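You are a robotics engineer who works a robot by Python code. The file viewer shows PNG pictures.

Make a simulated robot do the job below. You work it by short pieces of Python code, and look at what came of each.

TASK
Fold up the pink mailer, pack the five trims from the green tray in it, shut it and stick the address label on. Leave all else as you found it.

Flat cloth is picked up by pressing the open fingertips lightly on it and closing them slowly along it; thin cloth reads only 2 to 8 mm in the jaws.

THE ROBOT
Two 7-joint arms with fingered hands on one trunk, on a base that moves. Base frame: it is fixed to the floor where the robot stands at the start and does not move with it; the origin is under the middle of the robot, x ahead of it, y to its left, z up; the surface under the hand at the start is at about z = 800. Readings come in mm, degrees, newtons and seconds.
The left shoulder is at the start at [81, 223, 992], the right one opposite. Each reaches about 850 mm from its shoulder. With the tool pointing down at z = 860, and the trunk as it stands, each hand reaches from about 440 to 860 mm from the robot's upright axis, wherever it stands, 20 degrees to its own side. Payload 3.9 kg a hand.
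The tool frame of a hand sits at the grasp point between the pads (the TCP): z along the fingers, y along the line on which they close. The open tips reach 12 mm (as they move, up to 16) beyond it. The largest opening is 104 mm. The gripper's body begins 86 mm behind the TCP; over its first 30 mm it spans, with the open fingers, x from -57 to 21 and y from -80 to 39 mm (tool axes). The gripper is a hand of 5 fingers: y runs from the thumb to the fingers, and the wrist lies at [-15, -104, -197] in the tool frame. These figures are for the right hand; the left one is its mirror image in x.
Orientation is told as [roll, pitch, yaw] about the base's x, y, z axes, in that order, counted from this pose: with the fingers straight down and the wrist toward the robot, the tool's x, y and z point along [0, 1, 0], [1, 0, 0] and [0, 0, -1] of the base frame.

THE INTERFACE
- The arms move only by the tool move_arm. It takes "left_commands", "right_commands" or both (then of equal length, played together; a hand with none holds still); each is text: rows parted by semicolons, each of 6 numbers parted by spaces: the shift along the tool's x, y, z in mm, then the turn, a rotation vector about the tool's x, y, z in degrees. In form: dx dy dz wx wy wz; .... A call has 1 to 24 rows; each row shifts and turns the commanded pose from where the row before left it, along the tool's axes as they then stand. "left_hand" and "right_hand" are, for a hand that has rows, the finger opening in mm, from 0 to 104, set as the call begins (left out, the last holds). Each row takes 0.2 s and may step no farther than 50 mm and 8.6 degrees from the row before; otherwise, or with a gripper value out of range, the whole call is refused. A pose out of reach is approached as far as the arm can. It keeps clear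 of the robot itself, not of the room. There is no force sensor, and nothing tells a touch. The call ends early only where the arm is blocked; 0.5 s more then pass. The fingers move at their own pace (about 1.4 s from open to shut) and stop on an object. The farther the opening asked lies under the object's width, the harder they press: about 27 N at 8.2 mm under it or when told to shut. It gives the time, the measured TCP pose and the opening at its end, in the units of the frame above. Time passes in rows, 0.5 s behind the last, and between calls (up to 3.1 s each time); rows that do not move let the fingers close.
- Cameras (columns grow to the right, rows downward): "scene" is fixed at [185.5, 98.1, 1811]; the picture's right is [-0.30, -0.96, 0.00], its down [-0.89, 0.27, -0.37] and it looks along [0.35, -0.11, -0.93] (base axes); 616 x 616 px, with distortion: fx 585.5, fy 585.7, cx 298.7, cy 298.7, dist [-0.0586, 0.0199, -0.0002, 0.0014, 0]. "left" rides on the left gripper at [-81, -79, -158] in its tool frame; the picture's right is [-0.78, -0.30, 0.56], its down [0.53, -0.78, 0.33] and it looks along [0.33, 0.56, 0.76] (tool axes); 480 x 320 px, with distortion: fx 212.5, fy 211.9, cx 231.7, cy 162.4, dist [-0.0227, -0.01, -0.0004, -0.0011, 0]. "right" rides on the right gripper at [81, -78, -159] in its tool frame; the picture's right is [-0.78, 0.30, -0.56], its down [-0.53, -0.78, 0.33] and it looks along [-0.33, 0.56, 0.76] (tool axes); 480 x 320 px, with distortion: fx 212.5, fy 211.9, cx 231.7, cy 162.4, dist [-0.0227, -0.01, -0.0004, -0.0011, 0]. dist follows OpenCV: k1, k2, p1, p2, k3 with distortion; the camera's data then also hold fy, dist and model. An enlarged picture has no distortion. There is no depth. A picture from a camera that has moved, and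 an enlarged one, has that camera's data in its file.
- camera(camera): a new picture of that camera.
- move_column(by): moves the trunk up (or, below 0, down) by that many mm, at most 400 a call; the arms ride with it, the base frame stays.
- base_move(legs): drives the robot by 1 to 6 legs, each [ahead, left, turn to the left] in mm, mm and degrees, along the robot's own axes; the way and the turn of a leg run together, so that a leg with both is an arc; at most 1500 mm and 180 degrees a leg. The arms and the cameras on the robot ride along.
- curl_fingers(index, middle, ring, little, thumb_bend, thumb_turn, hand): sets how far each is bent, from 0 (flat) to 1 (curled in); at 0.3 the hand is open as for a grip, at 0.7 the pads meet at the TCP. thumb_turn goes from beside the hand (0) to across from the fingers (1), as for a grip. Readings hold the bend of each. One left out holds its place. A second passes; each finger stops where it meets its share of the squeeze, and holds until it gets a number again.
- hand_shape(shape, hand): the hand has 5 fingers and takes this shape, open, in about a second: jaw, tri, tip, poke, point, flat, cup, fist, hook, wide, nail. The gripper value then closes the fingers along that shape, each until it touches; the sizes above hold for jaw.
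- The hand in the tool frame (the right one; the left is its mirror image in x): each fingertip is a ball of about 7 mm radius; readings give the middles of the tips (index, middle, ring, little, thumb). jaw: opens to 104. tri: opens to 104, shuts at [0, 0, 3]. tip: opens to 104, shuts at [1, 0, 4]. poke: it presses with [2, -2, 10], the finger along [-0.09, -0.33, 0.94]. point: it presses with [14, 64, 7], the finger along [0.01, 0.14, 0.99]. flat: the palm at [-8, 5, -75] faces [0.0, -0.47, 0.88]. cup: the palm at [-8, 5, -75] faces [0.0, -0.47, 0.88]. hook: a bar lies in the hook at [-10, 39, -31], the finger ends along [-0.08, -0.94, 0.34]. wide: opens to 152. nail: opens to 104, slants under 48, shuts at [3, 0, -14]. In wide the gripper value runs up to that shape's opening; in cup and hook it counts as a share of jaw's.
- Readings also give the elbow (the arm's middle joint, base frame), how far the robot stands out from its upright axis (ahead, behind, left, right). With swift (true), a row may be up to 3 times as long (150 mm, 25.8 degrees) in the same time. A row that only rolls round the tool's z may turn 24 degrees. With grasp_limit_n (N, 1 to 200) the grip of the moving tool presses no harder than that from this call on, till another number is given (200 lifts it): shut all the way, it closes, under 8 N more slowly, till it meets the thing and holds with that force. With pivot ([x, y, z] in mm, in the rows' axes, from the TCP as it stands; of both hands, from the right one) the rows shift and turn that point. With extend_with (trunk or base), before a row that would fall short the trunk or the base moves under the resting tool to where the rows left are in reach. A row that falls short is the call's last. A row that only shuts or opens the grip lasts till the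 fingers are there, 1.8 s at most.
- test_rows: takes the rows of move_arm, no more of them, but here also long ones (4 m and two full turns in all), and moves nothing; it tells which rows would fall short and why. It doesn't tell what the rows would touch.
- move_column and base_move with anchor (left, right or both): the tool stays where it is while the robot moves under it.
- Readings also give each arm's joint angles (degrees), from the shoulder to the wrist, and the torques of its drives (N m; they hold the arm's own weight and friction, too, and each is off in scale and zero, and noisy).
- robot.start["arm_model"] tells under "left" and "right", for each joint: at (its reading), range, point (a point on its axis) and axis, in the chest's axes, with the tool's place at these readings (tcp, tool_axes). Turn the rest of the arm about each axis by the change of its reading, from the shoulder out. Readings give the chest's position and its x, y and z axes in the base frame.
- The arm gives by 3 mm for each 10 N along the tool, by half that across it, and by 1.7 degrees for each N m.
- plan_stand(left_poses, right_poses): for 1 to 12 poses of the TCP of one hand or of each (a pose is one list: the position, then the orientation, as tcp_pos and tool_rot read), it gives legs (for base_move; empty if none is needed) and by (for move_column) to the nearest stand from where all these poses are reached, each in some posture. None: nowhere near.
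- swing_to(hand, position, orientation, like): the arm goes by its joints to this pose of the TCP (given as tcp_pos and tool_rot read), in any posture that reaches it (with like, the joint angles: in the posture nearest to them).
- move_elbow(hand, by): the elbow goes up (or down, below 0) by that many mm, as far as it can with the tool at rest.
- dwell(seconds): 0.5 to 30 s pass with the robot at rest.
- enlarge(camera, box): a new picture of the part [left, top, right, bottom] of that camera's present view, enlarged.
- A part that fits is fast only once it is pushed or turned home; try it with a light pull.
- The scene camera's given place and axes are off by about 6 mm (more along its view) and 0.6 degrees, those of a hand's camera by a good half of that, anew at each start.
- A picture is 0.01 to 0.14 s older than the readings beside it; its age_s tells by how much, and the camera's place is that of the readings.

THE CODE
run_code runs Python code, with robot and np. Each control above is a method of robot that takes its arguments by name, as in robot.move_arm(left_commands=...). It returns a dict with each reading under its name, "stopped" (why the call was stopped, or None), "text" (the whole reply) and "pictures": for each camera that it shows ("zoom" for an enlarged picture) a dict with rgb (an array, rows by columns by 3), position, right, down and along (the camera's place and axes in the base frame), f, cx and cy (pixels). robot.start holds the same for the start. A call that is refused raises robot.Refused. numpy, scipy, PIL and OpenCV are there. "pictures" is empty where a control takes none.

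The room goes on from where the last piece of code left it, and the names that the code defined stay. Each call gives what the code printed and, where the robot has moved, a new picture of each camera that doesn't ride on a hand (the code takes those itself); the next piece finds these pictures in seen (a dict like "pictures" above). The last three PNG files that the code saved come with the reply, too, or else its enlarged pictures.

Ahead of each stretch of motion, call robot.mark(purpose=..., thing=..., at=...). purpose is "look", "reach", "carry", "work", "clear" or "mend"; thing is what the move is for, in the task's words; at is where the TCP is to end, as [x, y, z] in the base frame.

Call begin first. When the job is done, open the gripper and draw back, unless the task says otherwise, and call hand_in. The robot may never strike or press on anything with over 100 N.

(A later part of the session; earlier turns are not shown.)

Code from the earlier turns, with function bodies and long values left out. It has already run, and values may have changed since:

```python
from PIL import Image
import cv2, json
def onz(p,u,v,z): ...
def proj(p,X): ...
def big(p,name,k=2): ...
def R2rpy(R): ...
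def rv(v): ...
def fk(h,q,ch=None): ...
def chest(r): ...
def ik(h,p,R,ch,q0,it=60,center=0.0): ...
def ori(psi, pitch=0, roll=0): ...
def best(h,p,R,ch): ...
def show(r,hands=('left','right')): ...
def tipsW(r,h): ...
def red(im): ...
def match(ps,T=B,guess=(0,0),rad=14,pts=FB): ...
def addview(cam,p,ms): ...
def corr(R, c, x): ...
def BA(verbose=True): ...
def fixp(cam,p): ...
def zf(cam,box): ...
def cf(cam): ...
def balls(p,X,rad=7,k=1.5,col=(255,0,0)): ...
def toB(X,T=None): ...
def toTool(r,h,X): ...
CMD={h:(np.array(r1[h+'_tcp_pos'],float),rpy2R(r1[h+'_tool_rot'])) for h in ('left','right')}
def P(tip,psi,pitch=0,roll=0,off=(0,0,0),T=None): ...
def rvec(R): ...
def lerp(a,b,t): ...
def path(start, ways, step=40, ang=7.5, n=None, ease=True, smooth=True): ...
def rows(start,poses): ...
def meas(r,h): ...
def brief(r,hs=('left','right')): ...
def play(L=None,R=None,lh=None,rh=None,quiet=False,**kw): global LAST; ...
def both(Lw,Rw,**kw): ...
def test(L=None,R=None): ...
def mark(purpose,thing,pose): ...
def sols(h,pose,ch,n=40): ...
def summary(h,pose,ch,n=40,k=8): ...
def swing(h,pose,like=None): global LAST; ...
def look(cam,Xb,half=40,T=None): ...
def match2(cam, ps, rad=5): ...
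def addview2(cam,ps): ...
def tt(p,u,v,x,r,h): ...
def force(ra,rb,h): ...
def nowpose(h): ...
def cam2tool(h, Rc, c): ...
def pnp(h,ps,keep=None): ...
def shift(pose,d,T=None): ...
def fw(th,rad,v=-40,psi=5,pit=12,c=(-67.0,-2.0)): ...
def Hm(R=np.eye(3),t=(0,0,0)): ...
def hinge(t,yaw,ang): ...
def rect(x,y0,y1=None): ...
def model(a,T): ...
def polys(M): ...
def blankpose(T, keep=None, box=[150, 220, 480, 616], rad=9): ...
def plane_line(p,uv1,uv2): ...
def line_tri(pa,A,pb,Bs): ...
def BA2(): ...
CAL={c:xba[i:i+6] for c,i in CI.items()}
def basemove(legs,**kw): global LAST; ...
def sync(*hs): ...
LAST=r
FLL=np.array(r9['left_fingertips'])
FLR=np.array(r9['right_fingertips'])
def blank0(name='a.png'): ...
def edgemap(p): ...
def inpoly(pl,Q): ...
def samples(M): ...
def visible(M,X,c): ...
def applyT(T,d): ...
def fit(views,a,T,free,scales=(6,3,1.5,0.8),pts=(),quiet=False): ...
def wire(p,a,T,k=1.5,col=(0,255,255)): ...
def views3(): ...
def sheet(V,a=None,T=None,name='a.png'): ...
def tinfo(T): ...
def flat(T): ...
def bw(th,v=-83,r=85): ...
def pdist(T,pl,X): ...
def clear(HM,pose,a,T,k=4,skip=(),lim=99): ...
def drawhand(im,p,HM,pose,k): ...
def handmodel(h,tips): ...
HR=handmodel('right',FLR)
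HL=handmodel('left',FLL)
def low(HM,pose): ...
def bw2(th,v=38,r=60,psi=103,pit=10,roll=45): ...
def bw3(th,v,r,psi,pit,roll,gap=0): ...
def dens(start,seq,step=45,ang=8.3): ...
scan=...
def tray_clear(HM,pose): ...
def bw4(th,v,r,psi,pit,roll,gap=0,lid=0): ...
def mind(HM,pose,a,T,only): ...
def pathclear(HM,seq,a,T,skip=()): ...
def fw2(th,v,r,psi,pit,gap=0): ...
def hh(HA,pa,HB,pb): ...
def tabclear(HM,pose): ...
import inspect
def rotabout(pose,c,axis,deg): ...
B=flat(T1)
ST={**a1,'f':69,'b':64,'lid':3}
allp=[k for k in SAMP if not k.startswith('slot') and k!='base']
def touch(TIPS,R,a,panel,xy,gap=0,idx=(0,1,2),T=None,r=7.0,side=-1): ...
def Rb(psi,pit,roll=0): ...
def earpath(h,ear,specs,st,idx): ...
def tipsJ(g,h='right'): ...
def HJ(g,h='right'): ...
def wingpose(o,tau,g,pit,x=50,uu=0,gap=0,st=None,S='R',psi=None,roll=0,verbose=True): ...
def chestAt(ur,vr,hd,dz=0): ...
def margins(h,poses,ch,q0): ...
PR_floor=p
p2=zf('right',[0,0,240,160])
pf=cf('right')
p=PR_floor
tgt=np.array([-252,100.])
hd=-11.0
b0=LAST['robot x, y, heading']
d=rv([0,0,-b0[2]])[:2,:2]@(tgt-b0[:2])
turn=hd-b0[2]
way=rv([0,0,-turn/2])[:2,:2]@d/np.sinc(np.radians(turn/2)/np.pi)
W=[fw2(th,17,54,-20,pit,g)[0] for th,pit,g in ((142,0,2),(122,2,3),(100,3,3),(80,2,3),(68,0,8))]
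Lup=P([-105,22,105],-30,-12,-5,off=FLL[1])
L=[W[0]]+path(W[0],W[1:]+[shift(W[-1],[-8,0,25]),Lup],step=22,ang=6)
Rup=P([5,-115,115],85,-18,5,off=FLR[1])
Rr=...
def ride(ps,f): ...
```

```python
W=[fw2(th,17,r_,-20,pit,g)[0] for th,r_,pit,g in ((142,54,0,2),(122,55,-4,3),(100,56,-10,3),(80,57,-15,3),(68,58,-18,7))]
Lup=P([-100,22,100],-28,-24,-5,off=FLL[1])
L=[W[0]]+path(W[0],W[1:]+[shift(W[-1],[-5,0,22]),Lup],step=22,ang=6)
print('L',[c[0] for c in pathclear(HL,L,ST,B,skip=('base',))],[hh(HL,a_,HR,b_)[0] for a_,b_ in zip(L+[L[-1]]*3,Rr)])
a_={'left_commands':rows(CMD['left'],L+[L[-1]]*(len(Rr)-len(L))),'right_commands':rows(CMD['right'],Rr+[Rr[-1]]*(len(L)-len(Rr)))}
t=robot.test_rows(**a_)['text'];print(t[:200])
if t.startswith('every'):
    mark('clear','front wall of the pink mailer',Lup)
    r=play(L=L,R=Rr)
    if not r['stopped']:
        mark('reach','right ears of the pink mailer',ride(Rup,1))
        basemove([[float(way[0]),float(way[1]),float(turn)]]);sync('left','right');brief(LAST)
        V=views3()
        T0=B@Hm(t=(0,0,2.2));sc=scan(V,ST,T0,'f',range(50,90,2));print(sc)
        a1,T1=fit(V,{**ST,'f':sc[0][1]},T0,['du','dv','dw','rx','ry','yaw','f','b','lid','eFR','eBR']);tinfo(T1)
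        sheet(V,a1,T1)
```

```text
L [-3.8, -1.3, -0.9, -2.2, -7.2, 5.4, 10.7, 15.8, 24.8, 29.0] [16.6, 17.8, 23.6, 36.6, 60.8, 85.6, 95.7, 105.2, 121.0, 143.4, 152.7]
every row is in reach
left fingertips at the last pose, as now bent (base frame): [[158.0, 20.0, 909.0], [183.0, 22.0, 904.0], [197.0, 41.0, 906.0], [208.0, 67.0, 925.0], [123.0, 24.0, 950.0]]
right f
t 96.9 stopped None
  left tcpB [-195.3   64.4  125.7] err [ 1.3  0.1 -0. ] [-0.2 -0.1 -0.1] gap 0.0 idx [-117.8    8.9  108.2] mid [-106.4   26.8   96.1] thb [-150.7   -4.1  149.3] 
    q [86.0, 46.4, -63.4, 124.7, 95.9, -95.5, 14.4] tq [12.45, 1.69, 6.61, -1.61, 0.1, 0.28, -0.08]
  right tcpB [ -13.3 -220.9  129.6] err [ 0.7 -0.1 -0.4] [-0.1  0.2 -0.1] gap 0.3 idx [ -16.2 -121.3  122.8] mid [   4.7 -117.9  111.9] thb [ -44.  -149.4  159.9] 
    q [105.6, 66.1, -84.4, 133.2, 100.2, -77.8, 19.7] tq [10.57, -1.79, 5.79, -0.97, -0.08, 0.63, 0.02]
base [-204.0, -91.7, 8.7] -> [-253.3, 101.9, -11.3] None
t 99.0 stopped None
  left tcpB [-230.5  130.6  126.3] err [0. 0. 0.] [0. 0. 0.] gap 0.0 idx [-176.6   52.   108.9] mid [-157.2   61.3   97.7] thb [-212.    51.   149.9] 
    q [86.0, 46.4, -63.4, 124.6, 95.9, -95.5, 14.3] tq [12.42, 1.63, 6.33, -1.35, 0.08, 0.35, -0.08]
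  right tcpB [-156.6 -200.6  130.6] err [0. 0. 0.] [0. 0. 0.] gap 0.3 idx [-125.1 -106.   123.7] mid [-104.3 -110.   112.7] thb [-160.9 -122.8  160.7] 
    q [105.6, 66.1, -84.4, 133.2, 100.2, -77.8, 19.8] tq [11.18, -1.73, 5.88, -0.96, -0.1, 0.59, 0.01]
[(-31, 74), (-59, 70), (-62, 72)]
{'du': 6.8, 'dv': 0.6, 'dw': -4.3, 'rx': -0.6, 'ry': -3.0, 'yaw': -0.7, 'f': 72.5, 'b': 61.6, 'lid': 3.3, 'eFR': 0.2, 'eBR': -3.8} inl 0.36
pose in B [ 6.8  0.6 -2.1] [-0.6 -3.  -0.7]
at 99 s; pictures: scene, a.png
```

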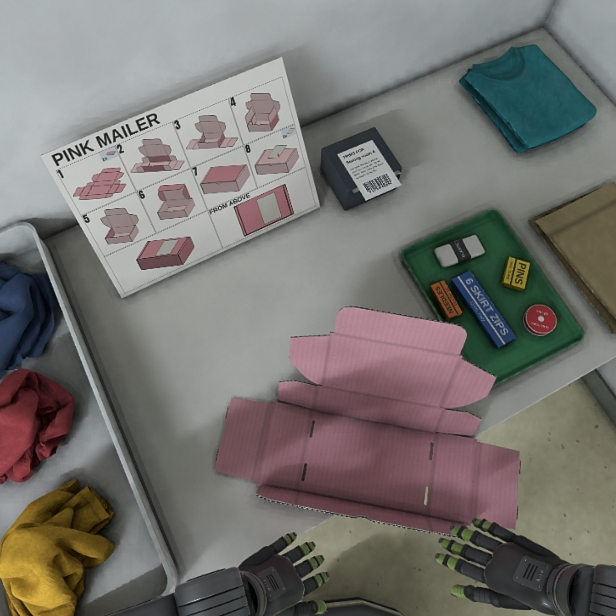

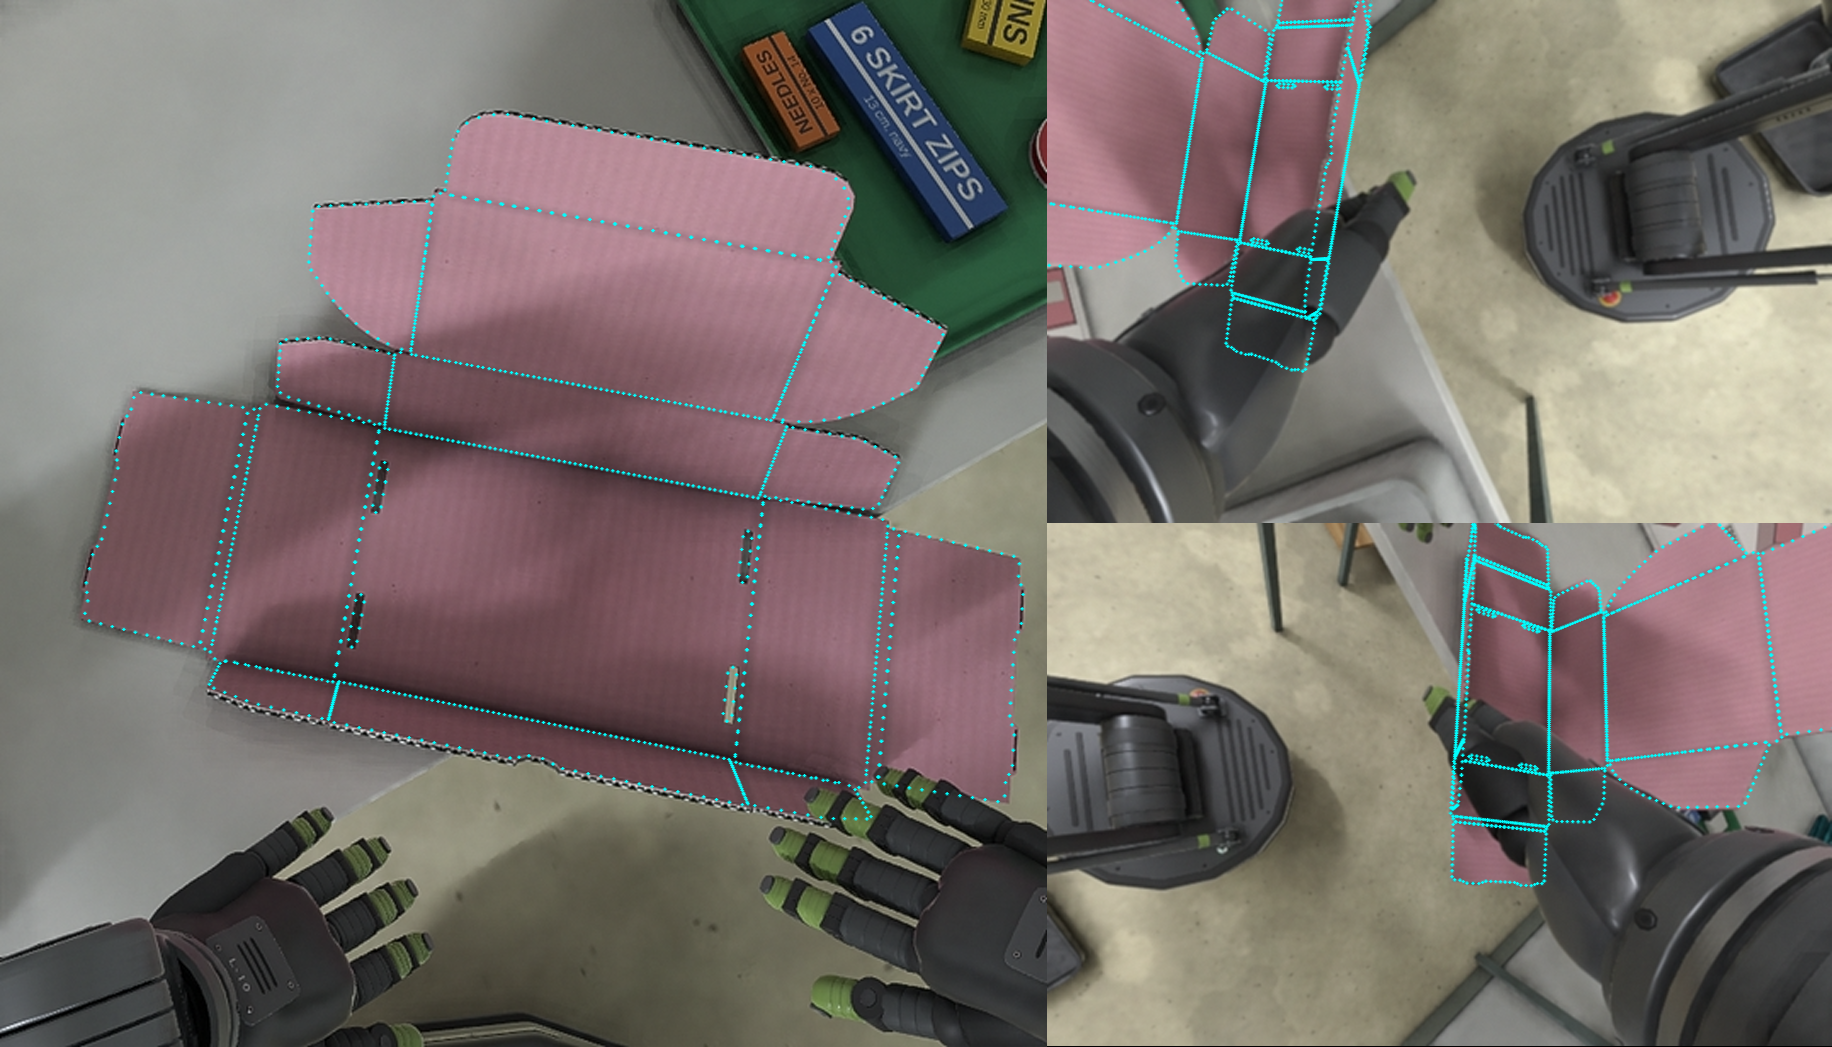

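```python
T0=B@Hm(t=(7,0,2.2))
aS,TS=fit(V[:1],{**ST,'f':70,'b':63},T0,['du','dv','yaw','f','b','lid','eFR','eBR','eFL','eBL']);tinfo(TS)
for i in (1,2):
    aa,TT=fit(V[i:i+1],aS,TS,['du','dv','yaw','dw']);tinfo(TT)
aa,TT=fit(V,aS,TS,['du','dv','yaw','dw','f','b','lid']);tinfo(TT)
sheet(V,aS,TS)
```

```text
{'du': -0.5, 'dv': 0.7, 'yaw': -0.7, 'f': 69.5, 'b': 64.3, 'lid': 3.6, 'eFR': 3.6, 'eBR': -4.0, 'eFL': -0.5, 'eBL': -3.3} inl 0.55
pose in B [6.5 0.7 2.2] [ 0.   0.  -0.7]
{'du': -8.9, 'dv': 2.5, 'yaw': -0.7, 'dw': 11.4} inl 0.27
pose in B [-2.4  3.3 13.6] [ 0.   0.  -1.4]
{'du': -6.7, 'dv': -1.6, 'yaw': 0.0, 'dw': 3.6} inl 0.3
pose in B [-0.3 -0.8  5.8] [ 0.   0.  -0.7]
{'du': 0.1, 'dv': 0.3, 'yaw': 0.0, 'dw': -0.6, 'f': 69.3, 'b': 64.4, 'lid': 3.5} inl 0.33
pose in B [6.5 1.  1.6] [ 0.   0.  -0.7]
at 99 s; pictures: a.png
```

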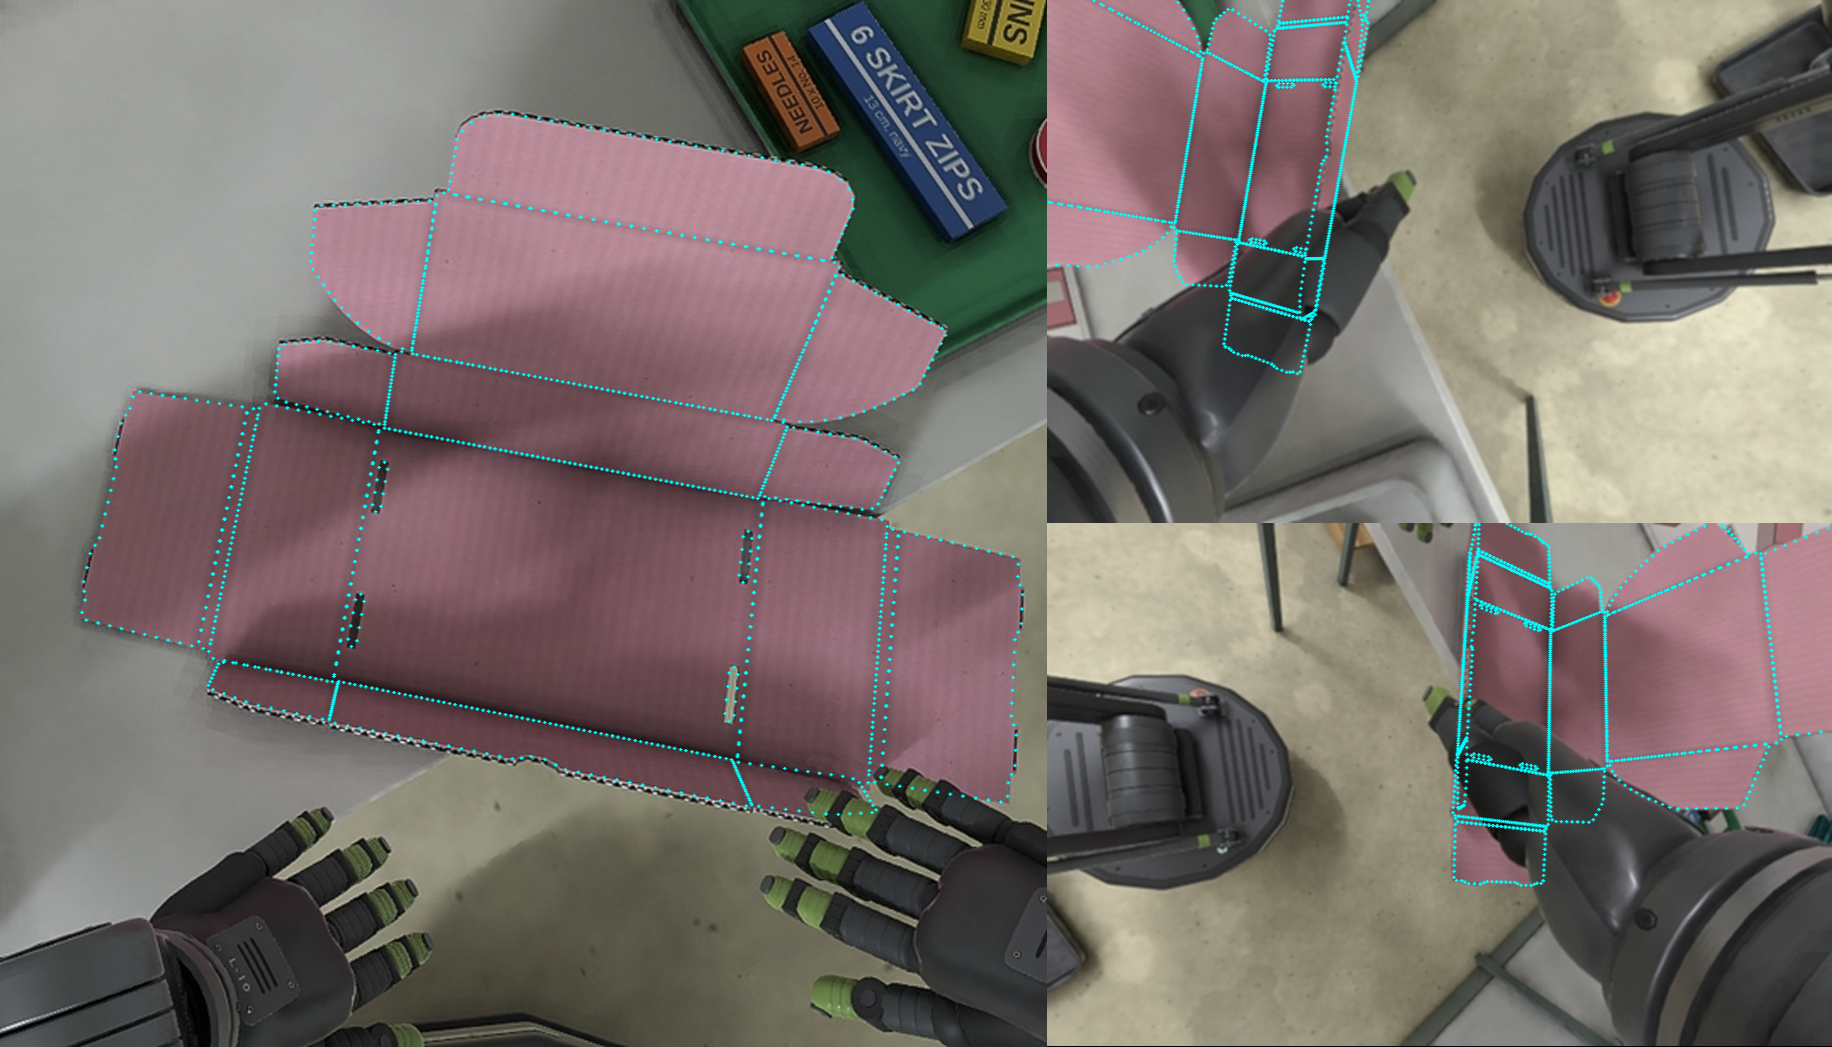

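```python
def tipshot(h,half=70,name=None,cam='scene',k=1.5):
    X=tipsW(LAST,h);p=look(cam,toB(X.mean(0)),half);im=cv2.resize(np.ascontiguousarray(p['rgb']),None,fx=k,fy=k,interpolation=cv2.INTER_CUBIC)
    for x in X:
        uv=proj(p,x)[0];rr=7*p['f']/((x-p['position'])@p['along']);cv2.circle(im,(int((uv[0]+.5)*k),int((uv[1]+.5)*k)),int(rr*k),(0,255,255),1)
    return im,p
i1,p1=tipshot('left');i2,p2=tipshot('right')
Image.fromarray(np.hstack([i1,i2])).save('a.png');print(7*p1['f']/((tipsW(LAST,'left')[1]-p1['position'])@p1['along'])*1.5)
```

```text
43.23070364848307
at 99 s; pictures: a.png
```

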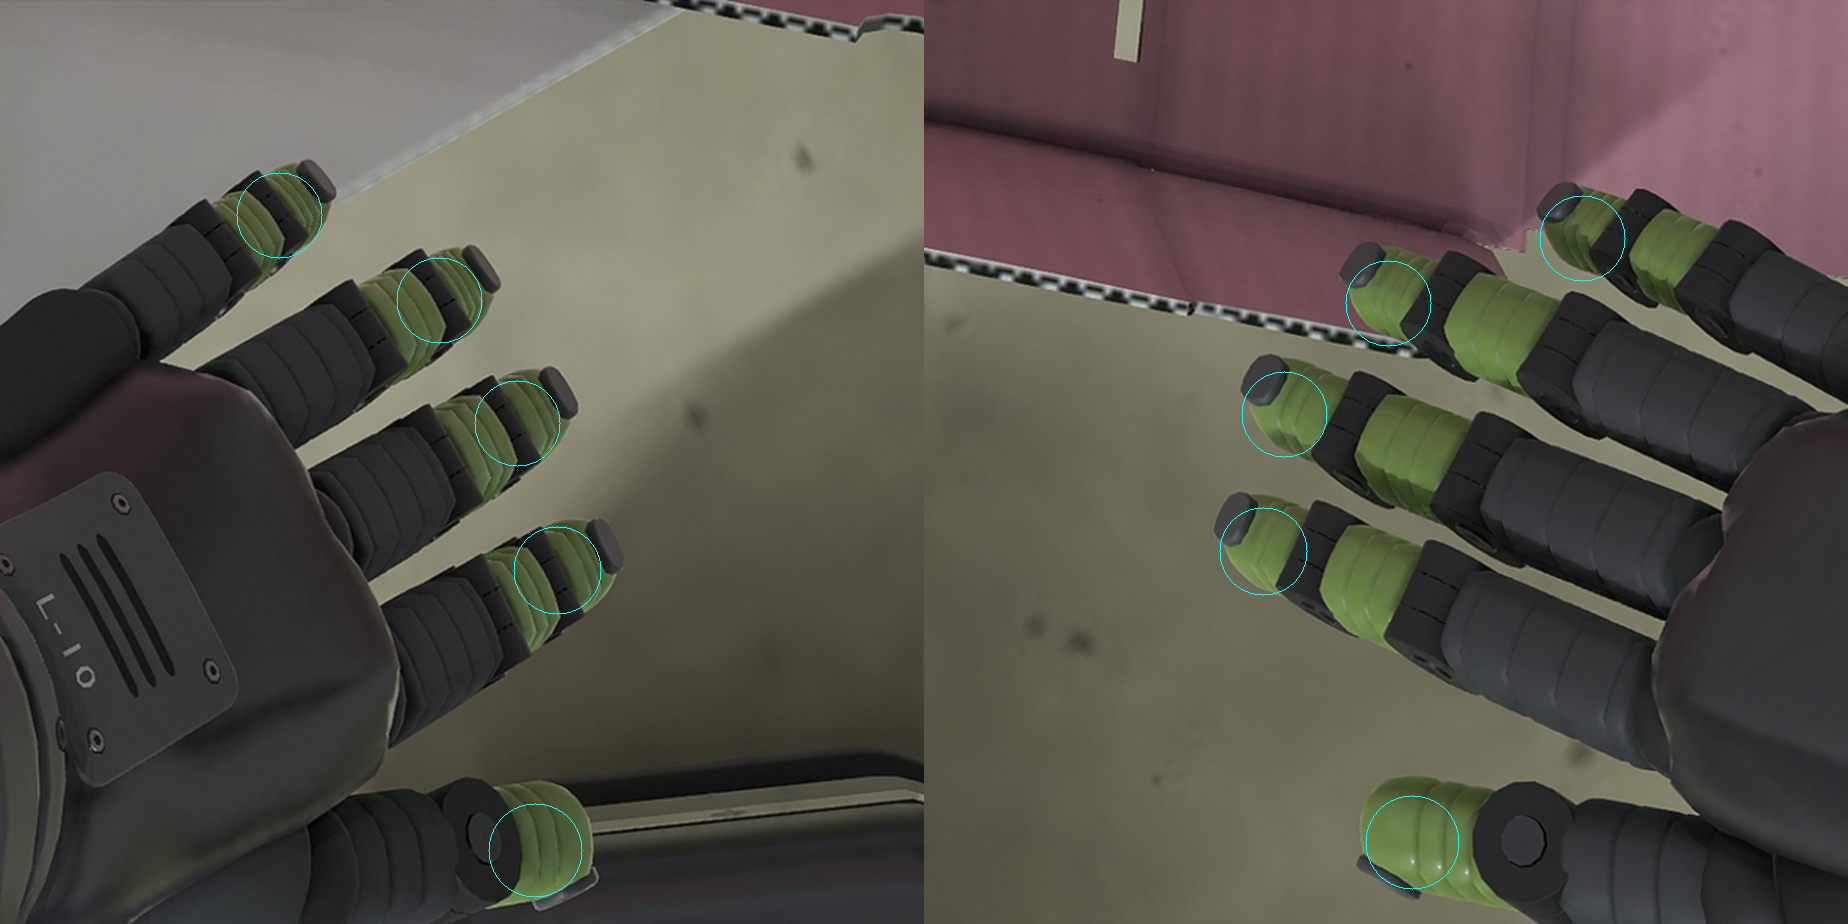

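```python
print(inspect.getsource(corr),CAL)
B=flat(TS@Hm(t=(-2.3,0,0)));ST={**aS,'eFR':1}
hold3=P([2,12,-1],-55,-28,-14,off=FLL[1]);h3c=shift(hold3,[0,0,8.5])
EF=earpath('right','eFR',[(0,40,34,62,-8,0,14),(15,44,32,64,-8,0,0),(40,46,30,68,-8,0,0),(65,48,30,74,-8,0,0),(90,48,30,82,-8,0,0),(115,46,30,90,-8,0,0),(145,46,30,96,-8,0,0)],ST,(0,1,2,3))
EB=earpath('right','eBR',[(-4,42,34,92,-8,0,14),(15,44,32,92,-8,0,0),(40,46,30,90,-8,0,0),(65,48,30,88,-8,0,0),(90,48,30,84,-8,0,0),(115,46,30,78,-8,0,0),(145,46,30,68,-8,0,0)],{**ST,'eFR':72},(0,1,2))
```

```text
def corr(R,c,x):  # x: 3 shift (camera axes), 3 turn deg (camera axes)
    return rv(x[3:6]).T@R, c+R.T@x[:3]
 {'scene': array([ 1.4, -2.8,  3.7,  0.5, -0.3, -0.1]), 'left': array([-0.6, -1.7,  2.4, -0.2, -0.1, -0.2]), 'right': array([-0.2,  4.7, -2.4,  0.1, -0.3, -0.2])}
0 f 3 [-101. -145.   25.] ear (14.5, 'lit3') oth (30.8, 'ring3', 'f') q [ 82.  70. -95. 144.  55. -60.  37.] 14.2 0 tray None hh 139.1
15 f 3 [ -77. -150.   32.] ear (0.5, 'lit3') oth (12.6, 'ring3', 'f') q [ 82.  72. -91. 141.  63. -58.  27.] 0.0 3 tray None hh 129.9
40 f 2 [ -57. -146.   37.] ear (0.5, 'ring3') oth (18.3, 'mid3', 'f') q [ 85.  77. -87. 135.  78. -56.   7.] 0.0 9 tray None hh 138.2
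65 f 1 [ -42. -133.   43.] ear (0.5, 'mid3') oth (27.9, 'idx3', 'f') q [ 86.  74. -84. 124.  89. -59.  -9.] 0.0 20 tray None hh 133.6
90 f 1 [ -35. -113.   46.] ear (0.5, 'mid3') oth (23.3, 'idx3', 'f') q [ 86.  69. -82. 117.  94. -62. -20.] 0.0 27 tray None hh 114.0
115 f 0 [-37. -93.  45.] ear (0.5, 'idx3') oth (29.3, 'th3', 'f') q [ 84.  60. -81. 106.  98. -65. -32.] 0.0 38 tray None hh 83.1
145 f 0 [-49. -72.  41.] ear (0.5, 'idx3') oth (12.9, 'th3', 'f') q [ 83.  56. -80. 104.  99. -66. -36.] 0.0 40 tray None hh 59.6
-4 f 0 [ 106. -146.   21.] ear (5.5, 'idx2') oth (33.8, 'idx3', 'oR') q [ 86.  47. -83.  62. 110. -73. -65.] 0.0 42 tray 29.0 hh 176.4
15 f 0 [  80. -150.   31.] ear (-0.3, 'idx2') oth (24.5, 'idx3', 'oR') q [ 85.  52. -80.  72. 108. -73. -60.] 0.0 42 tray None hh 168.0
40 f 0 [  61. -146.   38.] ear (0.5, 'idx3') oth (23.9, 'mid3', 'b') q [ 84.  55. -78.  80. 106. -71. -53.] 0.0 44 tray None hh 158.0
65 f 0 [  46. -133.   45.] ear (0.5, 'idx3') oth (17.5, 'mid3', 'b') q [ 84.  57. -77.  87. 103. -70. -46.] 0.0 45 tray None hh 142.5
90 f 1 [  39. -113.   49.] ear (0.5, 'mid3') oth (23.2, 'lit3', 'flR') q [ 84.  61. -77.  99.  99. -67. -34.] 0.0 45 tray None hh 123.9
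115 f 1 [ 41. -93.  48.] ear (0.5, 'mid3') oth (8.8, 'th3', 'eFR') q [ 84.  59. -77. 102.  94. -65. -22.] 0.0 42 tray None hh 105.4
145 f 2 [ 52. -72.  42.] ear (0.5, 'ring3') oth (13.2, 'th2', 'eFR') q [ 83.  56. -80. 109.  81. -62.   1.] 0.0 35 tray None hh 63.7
at 99 s; pictures: none, as the robot has not moved
```

```python
CAL['scene']=CAL['scene']+np.array([0,2.0,0,0,0,0])
EF=earpath('right','eFR',[(0,55,34,80,-10,0,13),(15,55,32,80,-10,0,0),(40,54,30,80,-10,0,0),(65,50,30,80,-10,0,0),(90,48,30,84,-10,0,0),(115,47,30,90,-10,0,0),(135,47,30,94,-10,0,0),(152,47,30,96,-10,0,0)],ST,(0,1,2))
L=path(CMD['left'],[shift(hold3,[-40,12,100]),shift(hold3,[-5,0,45]),hold3],step=35,ang=7)
Rr=path(CMD['right'],[shift(EF[0],[-14,-3,50]),EF[0]],step=25,ang=6,n=len(L))
print(len(L),[c[0] for c in pathclear(HL,L,ST,B,skip=('base',))],[c[0] for c in pathclear(HR,Rr,ST,B,skip=('base',))]);test(L=L,R=Rr)
```

```text
0 f 2 [-100. -160.   26.] ear (7.4, 'lit3') oth (31.7, 'ring3', 'oR') q [ 86.  82. -90. 136.  86. -57. -11.] 0.0 8 tray None hh 172.1
15 f 2 [ -74. -160.   33.] ear (0.5, 'ring3') oth (25.1, 'ring3', 'oR') q [ 85.  80. -87. 131.  89. -59. -14.] 0.0 13 tray None hh 161.6
40 f 2 [ -53. -152.   39.] ear (0.5, 'ring3') oth (24.4, 'mid3', 'oR') q [ 85.  76. -85. 127.  91. -60. -15.] 0.0 17 tray None hh 147.4
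65 f 1 [ -40. -134.   44.] ear (0.5, 'mid3') oth (31.9, 'idx3', 'f') q [ 86.  72. -82. 120.  94. -63. -18.] 0.0 24 tray None hh 134.2
90 f 1 [ -35. -113.   46.] ear (0.5, 'mid3') oth (23.8, 'idx3', 'f') q [ 85.  67. -81. 116.  95. -65. -22.] 0.0 28 tray None hh 114.0
115 f 0 [-36. -93.  45.] ear (0.5, 'idx3') oth (29.5, 'th3', 'f') q [ 85.  59. -80. 106.  97. -67. -30.] 0.0 38 tray None hh 83.0
135 f 0 [-43. -78.  43.] ear (0.5, 'idx3') oth (18.9, 'th3', 'f') q [ 84.  56. -79. 104.  97. -69. -33.] 0.0 40 tray None hh 66.1
152 f 0 [-52. -68.  39.] ear (0.5, 'idx3') oth (8.6, 'th3', 'f') q [ 83.  54. -79. 104.  97. -69. -33.] 0.0 40 tray None hh 55.5
9 [47.7, 33.1, 27.8, 38.7, 44.8, 47.5, 44.4, 35.3, 32.2] [41.4, 37.7, 30.9, 25.5, 24.2, 17.9, 12.6, 7.8, 7.4]
every row is in reach
left fingertips at the last pose, as now bent (base frame): [[250.0, -29.0, 812.0], [270.0, -32.0, 797.0], [293.0, -29.0, 802.0], [318.0, -12.0, 818.0], [229.0, -11.0, 858.0]]
right fingertips at the last pose, as now bent (base frame): [[65.0, -115.0, 826.0], [86.0, -124.0, 816.0], [101.0, -141.0, 825.0], [106.0, -170.0, 842.0], [21.0, -125.0, 855.0]]
at 99 s; pictures: scene
```

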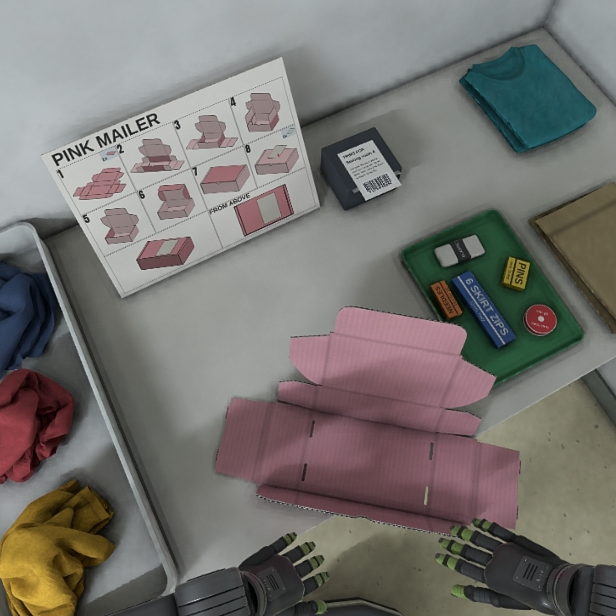

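```python
mark('reach','front right ear of the pink mailer',EF[0])
r=play(L=L,R=Rr)
if not r['stopped']:
    rh0=r
    mark('work','front right ear of the pink mailer',EF[4])
    r=play(R=path(CMD['right'],EF[1:5],step=20,ang=5))
def obs(keys,guess=None,scans=(),pose=('du','dv','yaw'),cams=3,name='a.png'):
    global V,a1,T1
    V=views3();T0=B@Hm(t=(0,0,2.2));a={**ST,**(guess or {})}
    for k,rng in scans:
        sc=scan(V[:cams],a,T0,k,rng);print(k,sc)
        for kk in k.split(','): a[kk]=sc[0][1]
    a1,T1=fit(V[:cams],a,T0,list(pose)+list(keys));sheet(V,a1,T1,name)
obs(['f','b','lid','eFR'],{'eFR':90},[('eFR',range(50,120,3))])
```

```text
t 102.1 stopped None
  left tcpB [-54.6  90.8  35.4] err [ 4.3 -4.5  2.7] [-1.7 -0.5 -0.3] gap 0.0 idx [-15.1   4.5  16.2] mid [12.2  3.4  8.5] thb [-43.8  10.7  61.7] 
    q [83.3, 17.8, -72.3, 70.4, 89.7, -92.7, -19.8] tq [15.72, -0.18, 3.99, -0.36, -0.23, 0.0, 0.1]
  right tcpB [-146.7 -257.5   15.7] err [ 3.5 -3.7 -2.4] [ 0.1  0.  -0.1] gap 0.3 idx [-140.1 -158.    22.3] mid [-117.3 -156.4   13.8] thb [-174.2 -187.6   52.2] 
    q [87.8, 81.9, -92.4, 135.5, 85.8, -56.3, -11.3] tq [8.56, 0.65, 5.86, 1.52, 0.18, 0.71, 0.03]
t 104.9 stopped None
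  right tcpB [ -55.9 -219.1   44.2] err [ 0.9  0.4 -0.8] [ 0.1 -0.2  0. ] gap 0.3 idx [ -56.5 -119.4   50.9] mid [ -32.8 -110.2   52.3] thb [ -88.5 -151.5   80.7] 
    q [92.9, 67.4, -89.6, 116.0, 96.6, -62.1, -21.8] tq [12.2, 0.28, 7.13, 0.79, 0.37, 0.96, 0.0]
eFR [(-70, 68), (-71, 71), (-71, 65)]
{'du': 3.4, 'dv': -5.6, 'yaw': -0.0, 'f': 69.3, 'b': 64.2, 'lid': 3.3, 'eFR': 68.7} inl 0.35
at 105 s; pictures: scene, a.png
```

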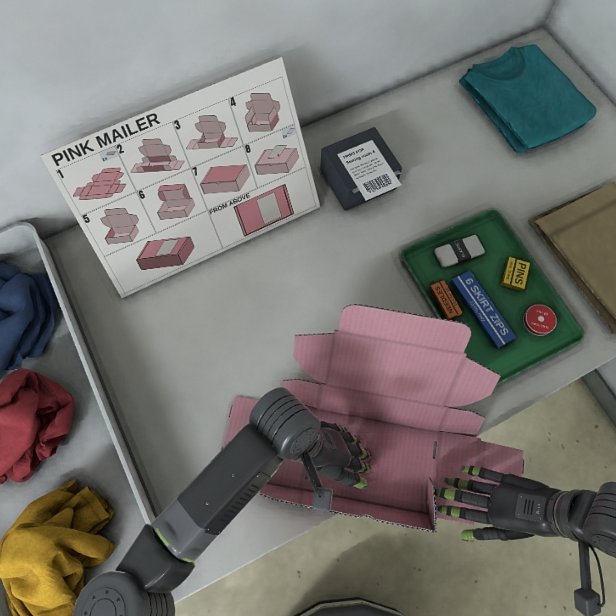

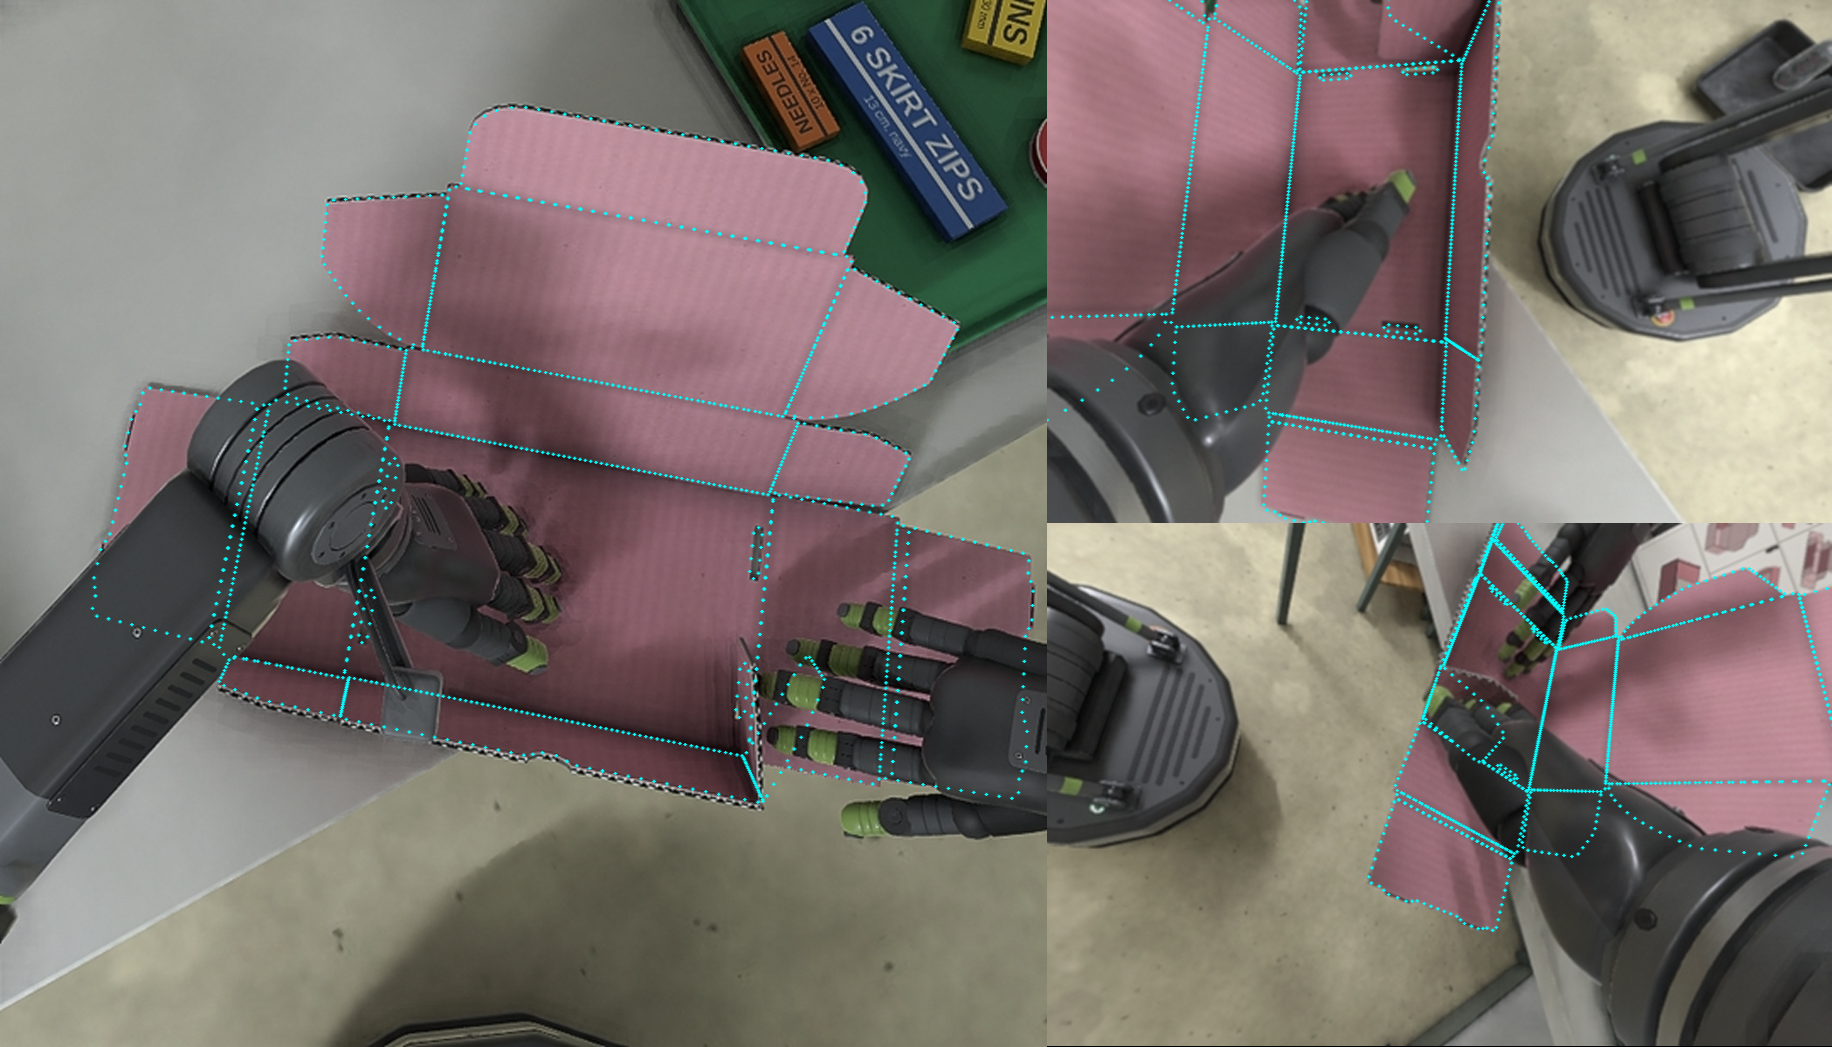

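```python
a1,T1=fit(V,{**a1,'eFR':98},T1,['du','dv','yaw','eFR','f']);B=flat(T1);ST={**a1}
EF2=earpath('right','eFR',[(115,47,30,90,-10,0,1),(135,47,30,94,-10,0,1),(153,47,30,96,-10,0,1)],ST,(0,1,2))
mark('work','front right ear of the pink mailer',EF2[-1])
r=play(R=path(CMD['right'],EF2,step=14,ang=5))
obs(['f','b','lid','eFR'],{'eFR':145},[('f',range(50,76,2)),('eFR',range(120,170,3))],cams=2)
```

```text
{'du': -0.0, 'dv': 0.1, 'yaw': -0.0, 'eFR': 104.3, 'f': 69.3} inl 0.36
115 f 0 [-36. -94.  45.] ear (1.5, 'idx3') oth (30.0, 'mid3', 'base') q [ 90.  60. -87. 105. 100. -64. -32.] 0.0 39 tray None hh 89.6
135 f 0 [-43. -78.  43.] ear (1.5, 'idx3') oth (19.9, 'th3', 'f') q [ 88.  57. -85. 103. 100. -66. -34.] 0.0 41 tray None hh 72.2
153 f 0 [-52. -67.  39.] ear (1.5, 'idx3') oth (8.9, 'th3', 'f') q [ 87.  55. -84. 104.  99. -67. -34.] 0.0 40 tray None hh 60.4
t 106.8 stopped None
  right tcpB [ -26.9 -166.7   30.8] err [ 2.7 -1.9 -0.6] [ 0.1 -0.1 -0.3] gap 0.3 idx [-48.7 -68.4  39.1] mid [-27.5 -59.3  31.3] thb [ -72.4 -107.    67.2] 
    q [91.5, 55.3, -89.9, 104.0, 100.7, -63.5, -34.6] tq [14.38, 0.32, 7.33, 1.26, 0.38, 0.76, -0.03]
f [(274, 64), (268, 62), (254, 66)]
eFR [(285, 150), (280, 153), (278, 156)]
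{'du': -1.2, 'dv': 0.7, 'yaw': -0.3, 'f': 64.3, 'b': 63.8, 'lid': 3.5, 'eFR': 148.2} inl 0.42
at 107 s; pictures: scene, a.png
```

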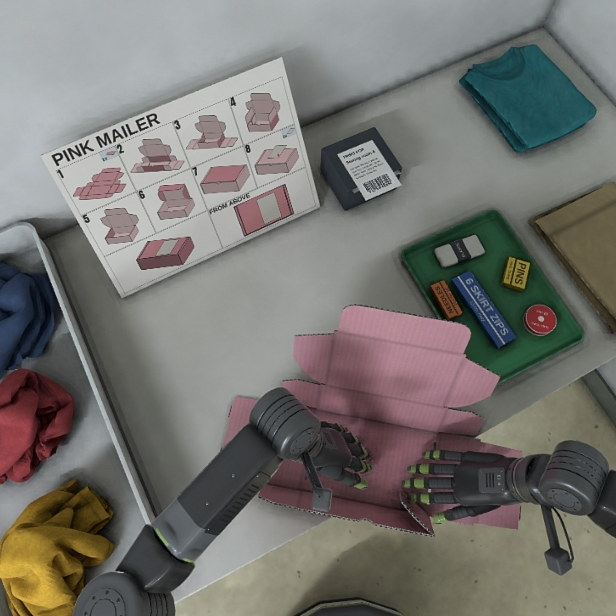

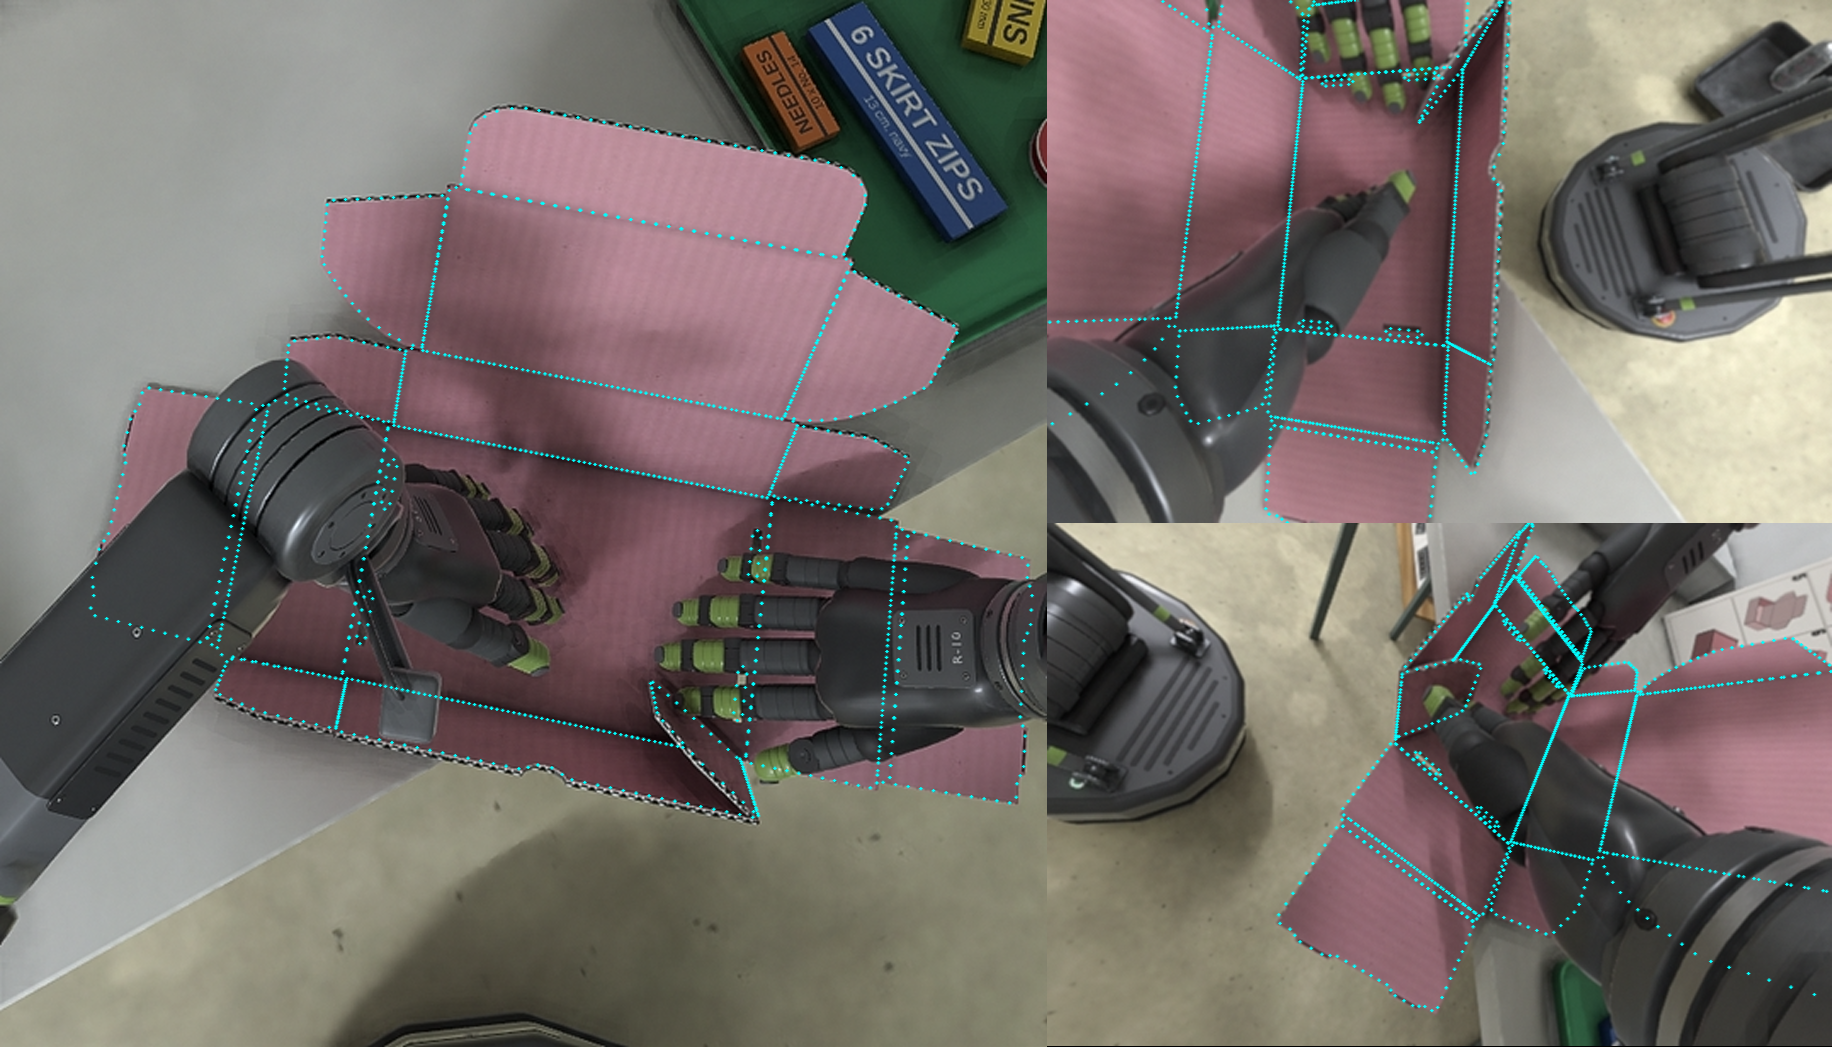

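```python
B=flat(T1);ST={**a1,'eFR':74,'f':66}
REL=[touch(FLR,Rb(psi,-10),{**ST,'eFR':ph},'eFR',(47,-30),g)[0] for ph,psi,g in ((120,93,3),(90,90,4),(68,90,8))]
EB=earpath('right','eBR',[(-4,46,38,94,-8,0,14),(15,46,33,92,-8,0,0),(40,47,30,90,-8,0,0),(65,49,29,88,-8,0,1),(90,48,28,84,-8,0,2),(115,47,28,78,-8,0,2),(135,47,28,72,-8,0,1),(153,47,28,64,-8,0,0)],ST,(0,1,2))
way=[P([15,-180,45],92,-8,0,off=FLR[0]),P([70,-197,36],94,-8,0,off=FLR[0]),P([112,-192,27],94,-8,0,off=FLR[0]),EB[0]]
Rr=path(CMD['right'],REL+way,step=32,ang=6)
print(len(Rr),pathclear(HR,Rr,ST,B,skip=('eFR',)),[tray_clear(HR,p_) for p_ in Rr],[low(HR,p_)[0] for p_ in Rr]);test(R=Rr)
```

```text
-4 f 0 [ 108. -150.   24.] ear (7.7, 'idx2') oth (37.3, 'idx3', 'oR') q [ 87.  46. -83.  59. 111. -75. -69.] 0.0 40 tray 32.2 hh 186.4
15 f 0 [  80. -152.   33.] ear (-0.2, 'idx2') oth (25.6, 'idx3', 'oR') q [ 85.  52. -80.  72. 108. -73. -60.] 0.0 42 tray 45.8 hh 175.3
40 f 0 [  61. -146.   39.] ear (0.5, 'idx3') oth (24.6, 'mid3', 'b') q [ 84.  56. -79.  80. 106. -71. -53.] 0.0 44 tray None hh 163.9
65 f 0 [  45. -134.   45.] ear (1.5, 'idx3') oth (18.9, 'mid3', 'b') q [ 83.  57. -78.  87. 103. -70. -46.] 0.0 45 tray None hh 148.6
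90 f 1 [  38. -115.   47.] ear (2.5, 'mid3') oth (25.7, 'lit3', 'flR') q [ 83.  61. -77.  99.  99. -67. -34.] 0.0 45 tray None hh 130.2
115 f 1 [ 39. -94.  47.] ear (2.5, 'mid3') oth (8.6, 'th3', 'eFR') q [ 83.  60. -78. 103.  93. -64. -22.] 0.0 41 tray None hh 110.7
135 f 1 [ 46. -78.  44.] ear (1.5, 'mid3') oth (11.1, 'th3', 'eFR') q [ 83.  58. -78. 105.  88. -63. -10.] 0.0 39 tray None hh 94.7
153 f 2 [ 56. -67.  39.] ear (0.5, 'ring3') oth (11.4, 'thenar', 'eFR') q [ 82.  54. -80. 110.  77. -62.   8.] 0.0 34 tray None hh 61.3
12 [(25.7, 'th3', 'f'), (29.0, 'idx3', 'f'), (22.7, 'idx3', 'f'), (29.1, 'mid3', 'oR'), (29.3, 'mid3', 'oR'), (29.6, 'mid3', 'oR'), (23.6, 'ring3', 'eBR'), (8.9, 'ring3', 'eBR'), (9.9, 'mid3', 'eBR'), (18.4, 'idx3', 'eBR'), (11.2, 'idx3', 'eBR'), (7.7, 'idx2', 'eBR')] [None, None, None, None, None, None, None, None, None, 36.8, 27.6, 32.2] [31.3, 37.9, 36.7, 31.0, 31.2, 31.5, 31.0, 26.9, 21.9, 15.5, 11.7, 10.8]
every row is in reach
right fingertips at the last pose, as now bent (base frame): [[290.0, -233.0, 824.0], [313.0, -235.0, 817.0], [331.0, -252.0, 823.0], [343.0, -278.0, 839.0], [249.0, -255.0, 852.0]]
at 107 s; pictures: scene
```

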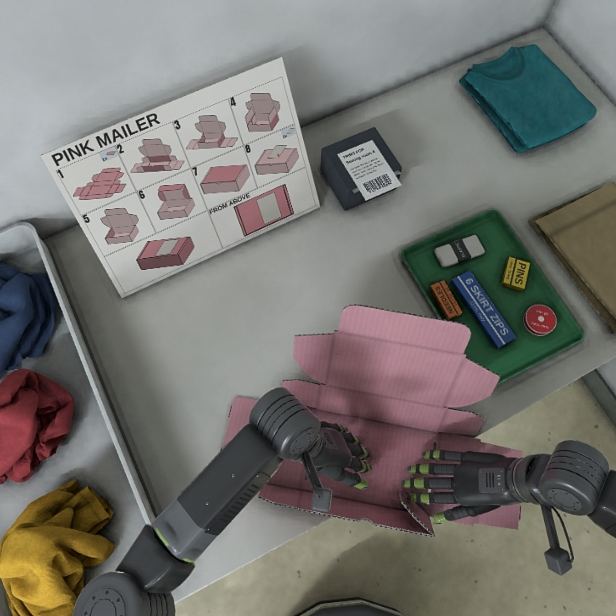

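```python
way=[P([15,-182,47],92,-9,0,off=FLR[0]),P([70,-200,42],94,-9,0,off=FLR[0]),P([114,-194,33],94,-9,0,off=FLR[0]),shift(EB[0],[2,0,4])]
Rr=path(CMD['right'],REL+way,step=32,ang=6)
mark('reach','back right ear of the pink mailer',way[-1])
r=play(R=Rr)
if not r['stopped']:
    Vmid=views3()
    mark('work','back right ear of the pink mailer',EB[-1])
    r=play(R=path(CMD['right'],EB[1:],step=20,ang=5))
obs(['f','b','lid','eFR','eBR'],{'eBR':148},[('b',range(50,76,2)),('eFR',range(55,95,3)),('eBR',range(120,170,3))],cams=2)
```

```text
t 109.7 stopped None
  right tcpB [ 130.  -249.4   16.6] err [ 0.5 -2.  -0. ] [ 0.2  0.1 -0.1] gap 0.3 idx [ 111.3 -154.5   24.7] mid [ 132.7 -142.2   20.8] thb [  86.6 -189.6   55.4] 
    q [90.2, 46.5, -87.1, 59.5, 114.0, -74.0, -69.2] tq [18.68, 1.08, 6.56, 0.83, 0.6, 0.38, 0.05]
t 112.5 stopped None
  right tcpB [ -17.6 -144.6   28.4] err [-0.1 -1.7  0.7] [ 0.1 -0.3 -0.1] gap 95.9 idx [ 14.8 -50.4  40.1] mid [ 39.2 -53.5  33.4] thb [-25.6 -71.1  67.2] 
    q [95.1, 55.7, -95.2, 111.3, 81.1, -55.0, 10.4] tq [14.24, -0.24, 7.28, 0.56, -0.01, 0.91, 0.0]
b [(256, 60), (143, 58), (133, 62)]
eFR [(258, 76), (257, 70), (256, 73)]
eBR [(264, 150), (260, 153), (258, 156)]
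{'du': 0.0, 'dv': -0.2, 'yaw': 0.0, 'f': 62.8, 'b': 60.0, 'lid': 3.3, 'eFR': 80.4, 'eBR': 150.1} inl 0.39
at 113 s; pictures: scene, a.png
```

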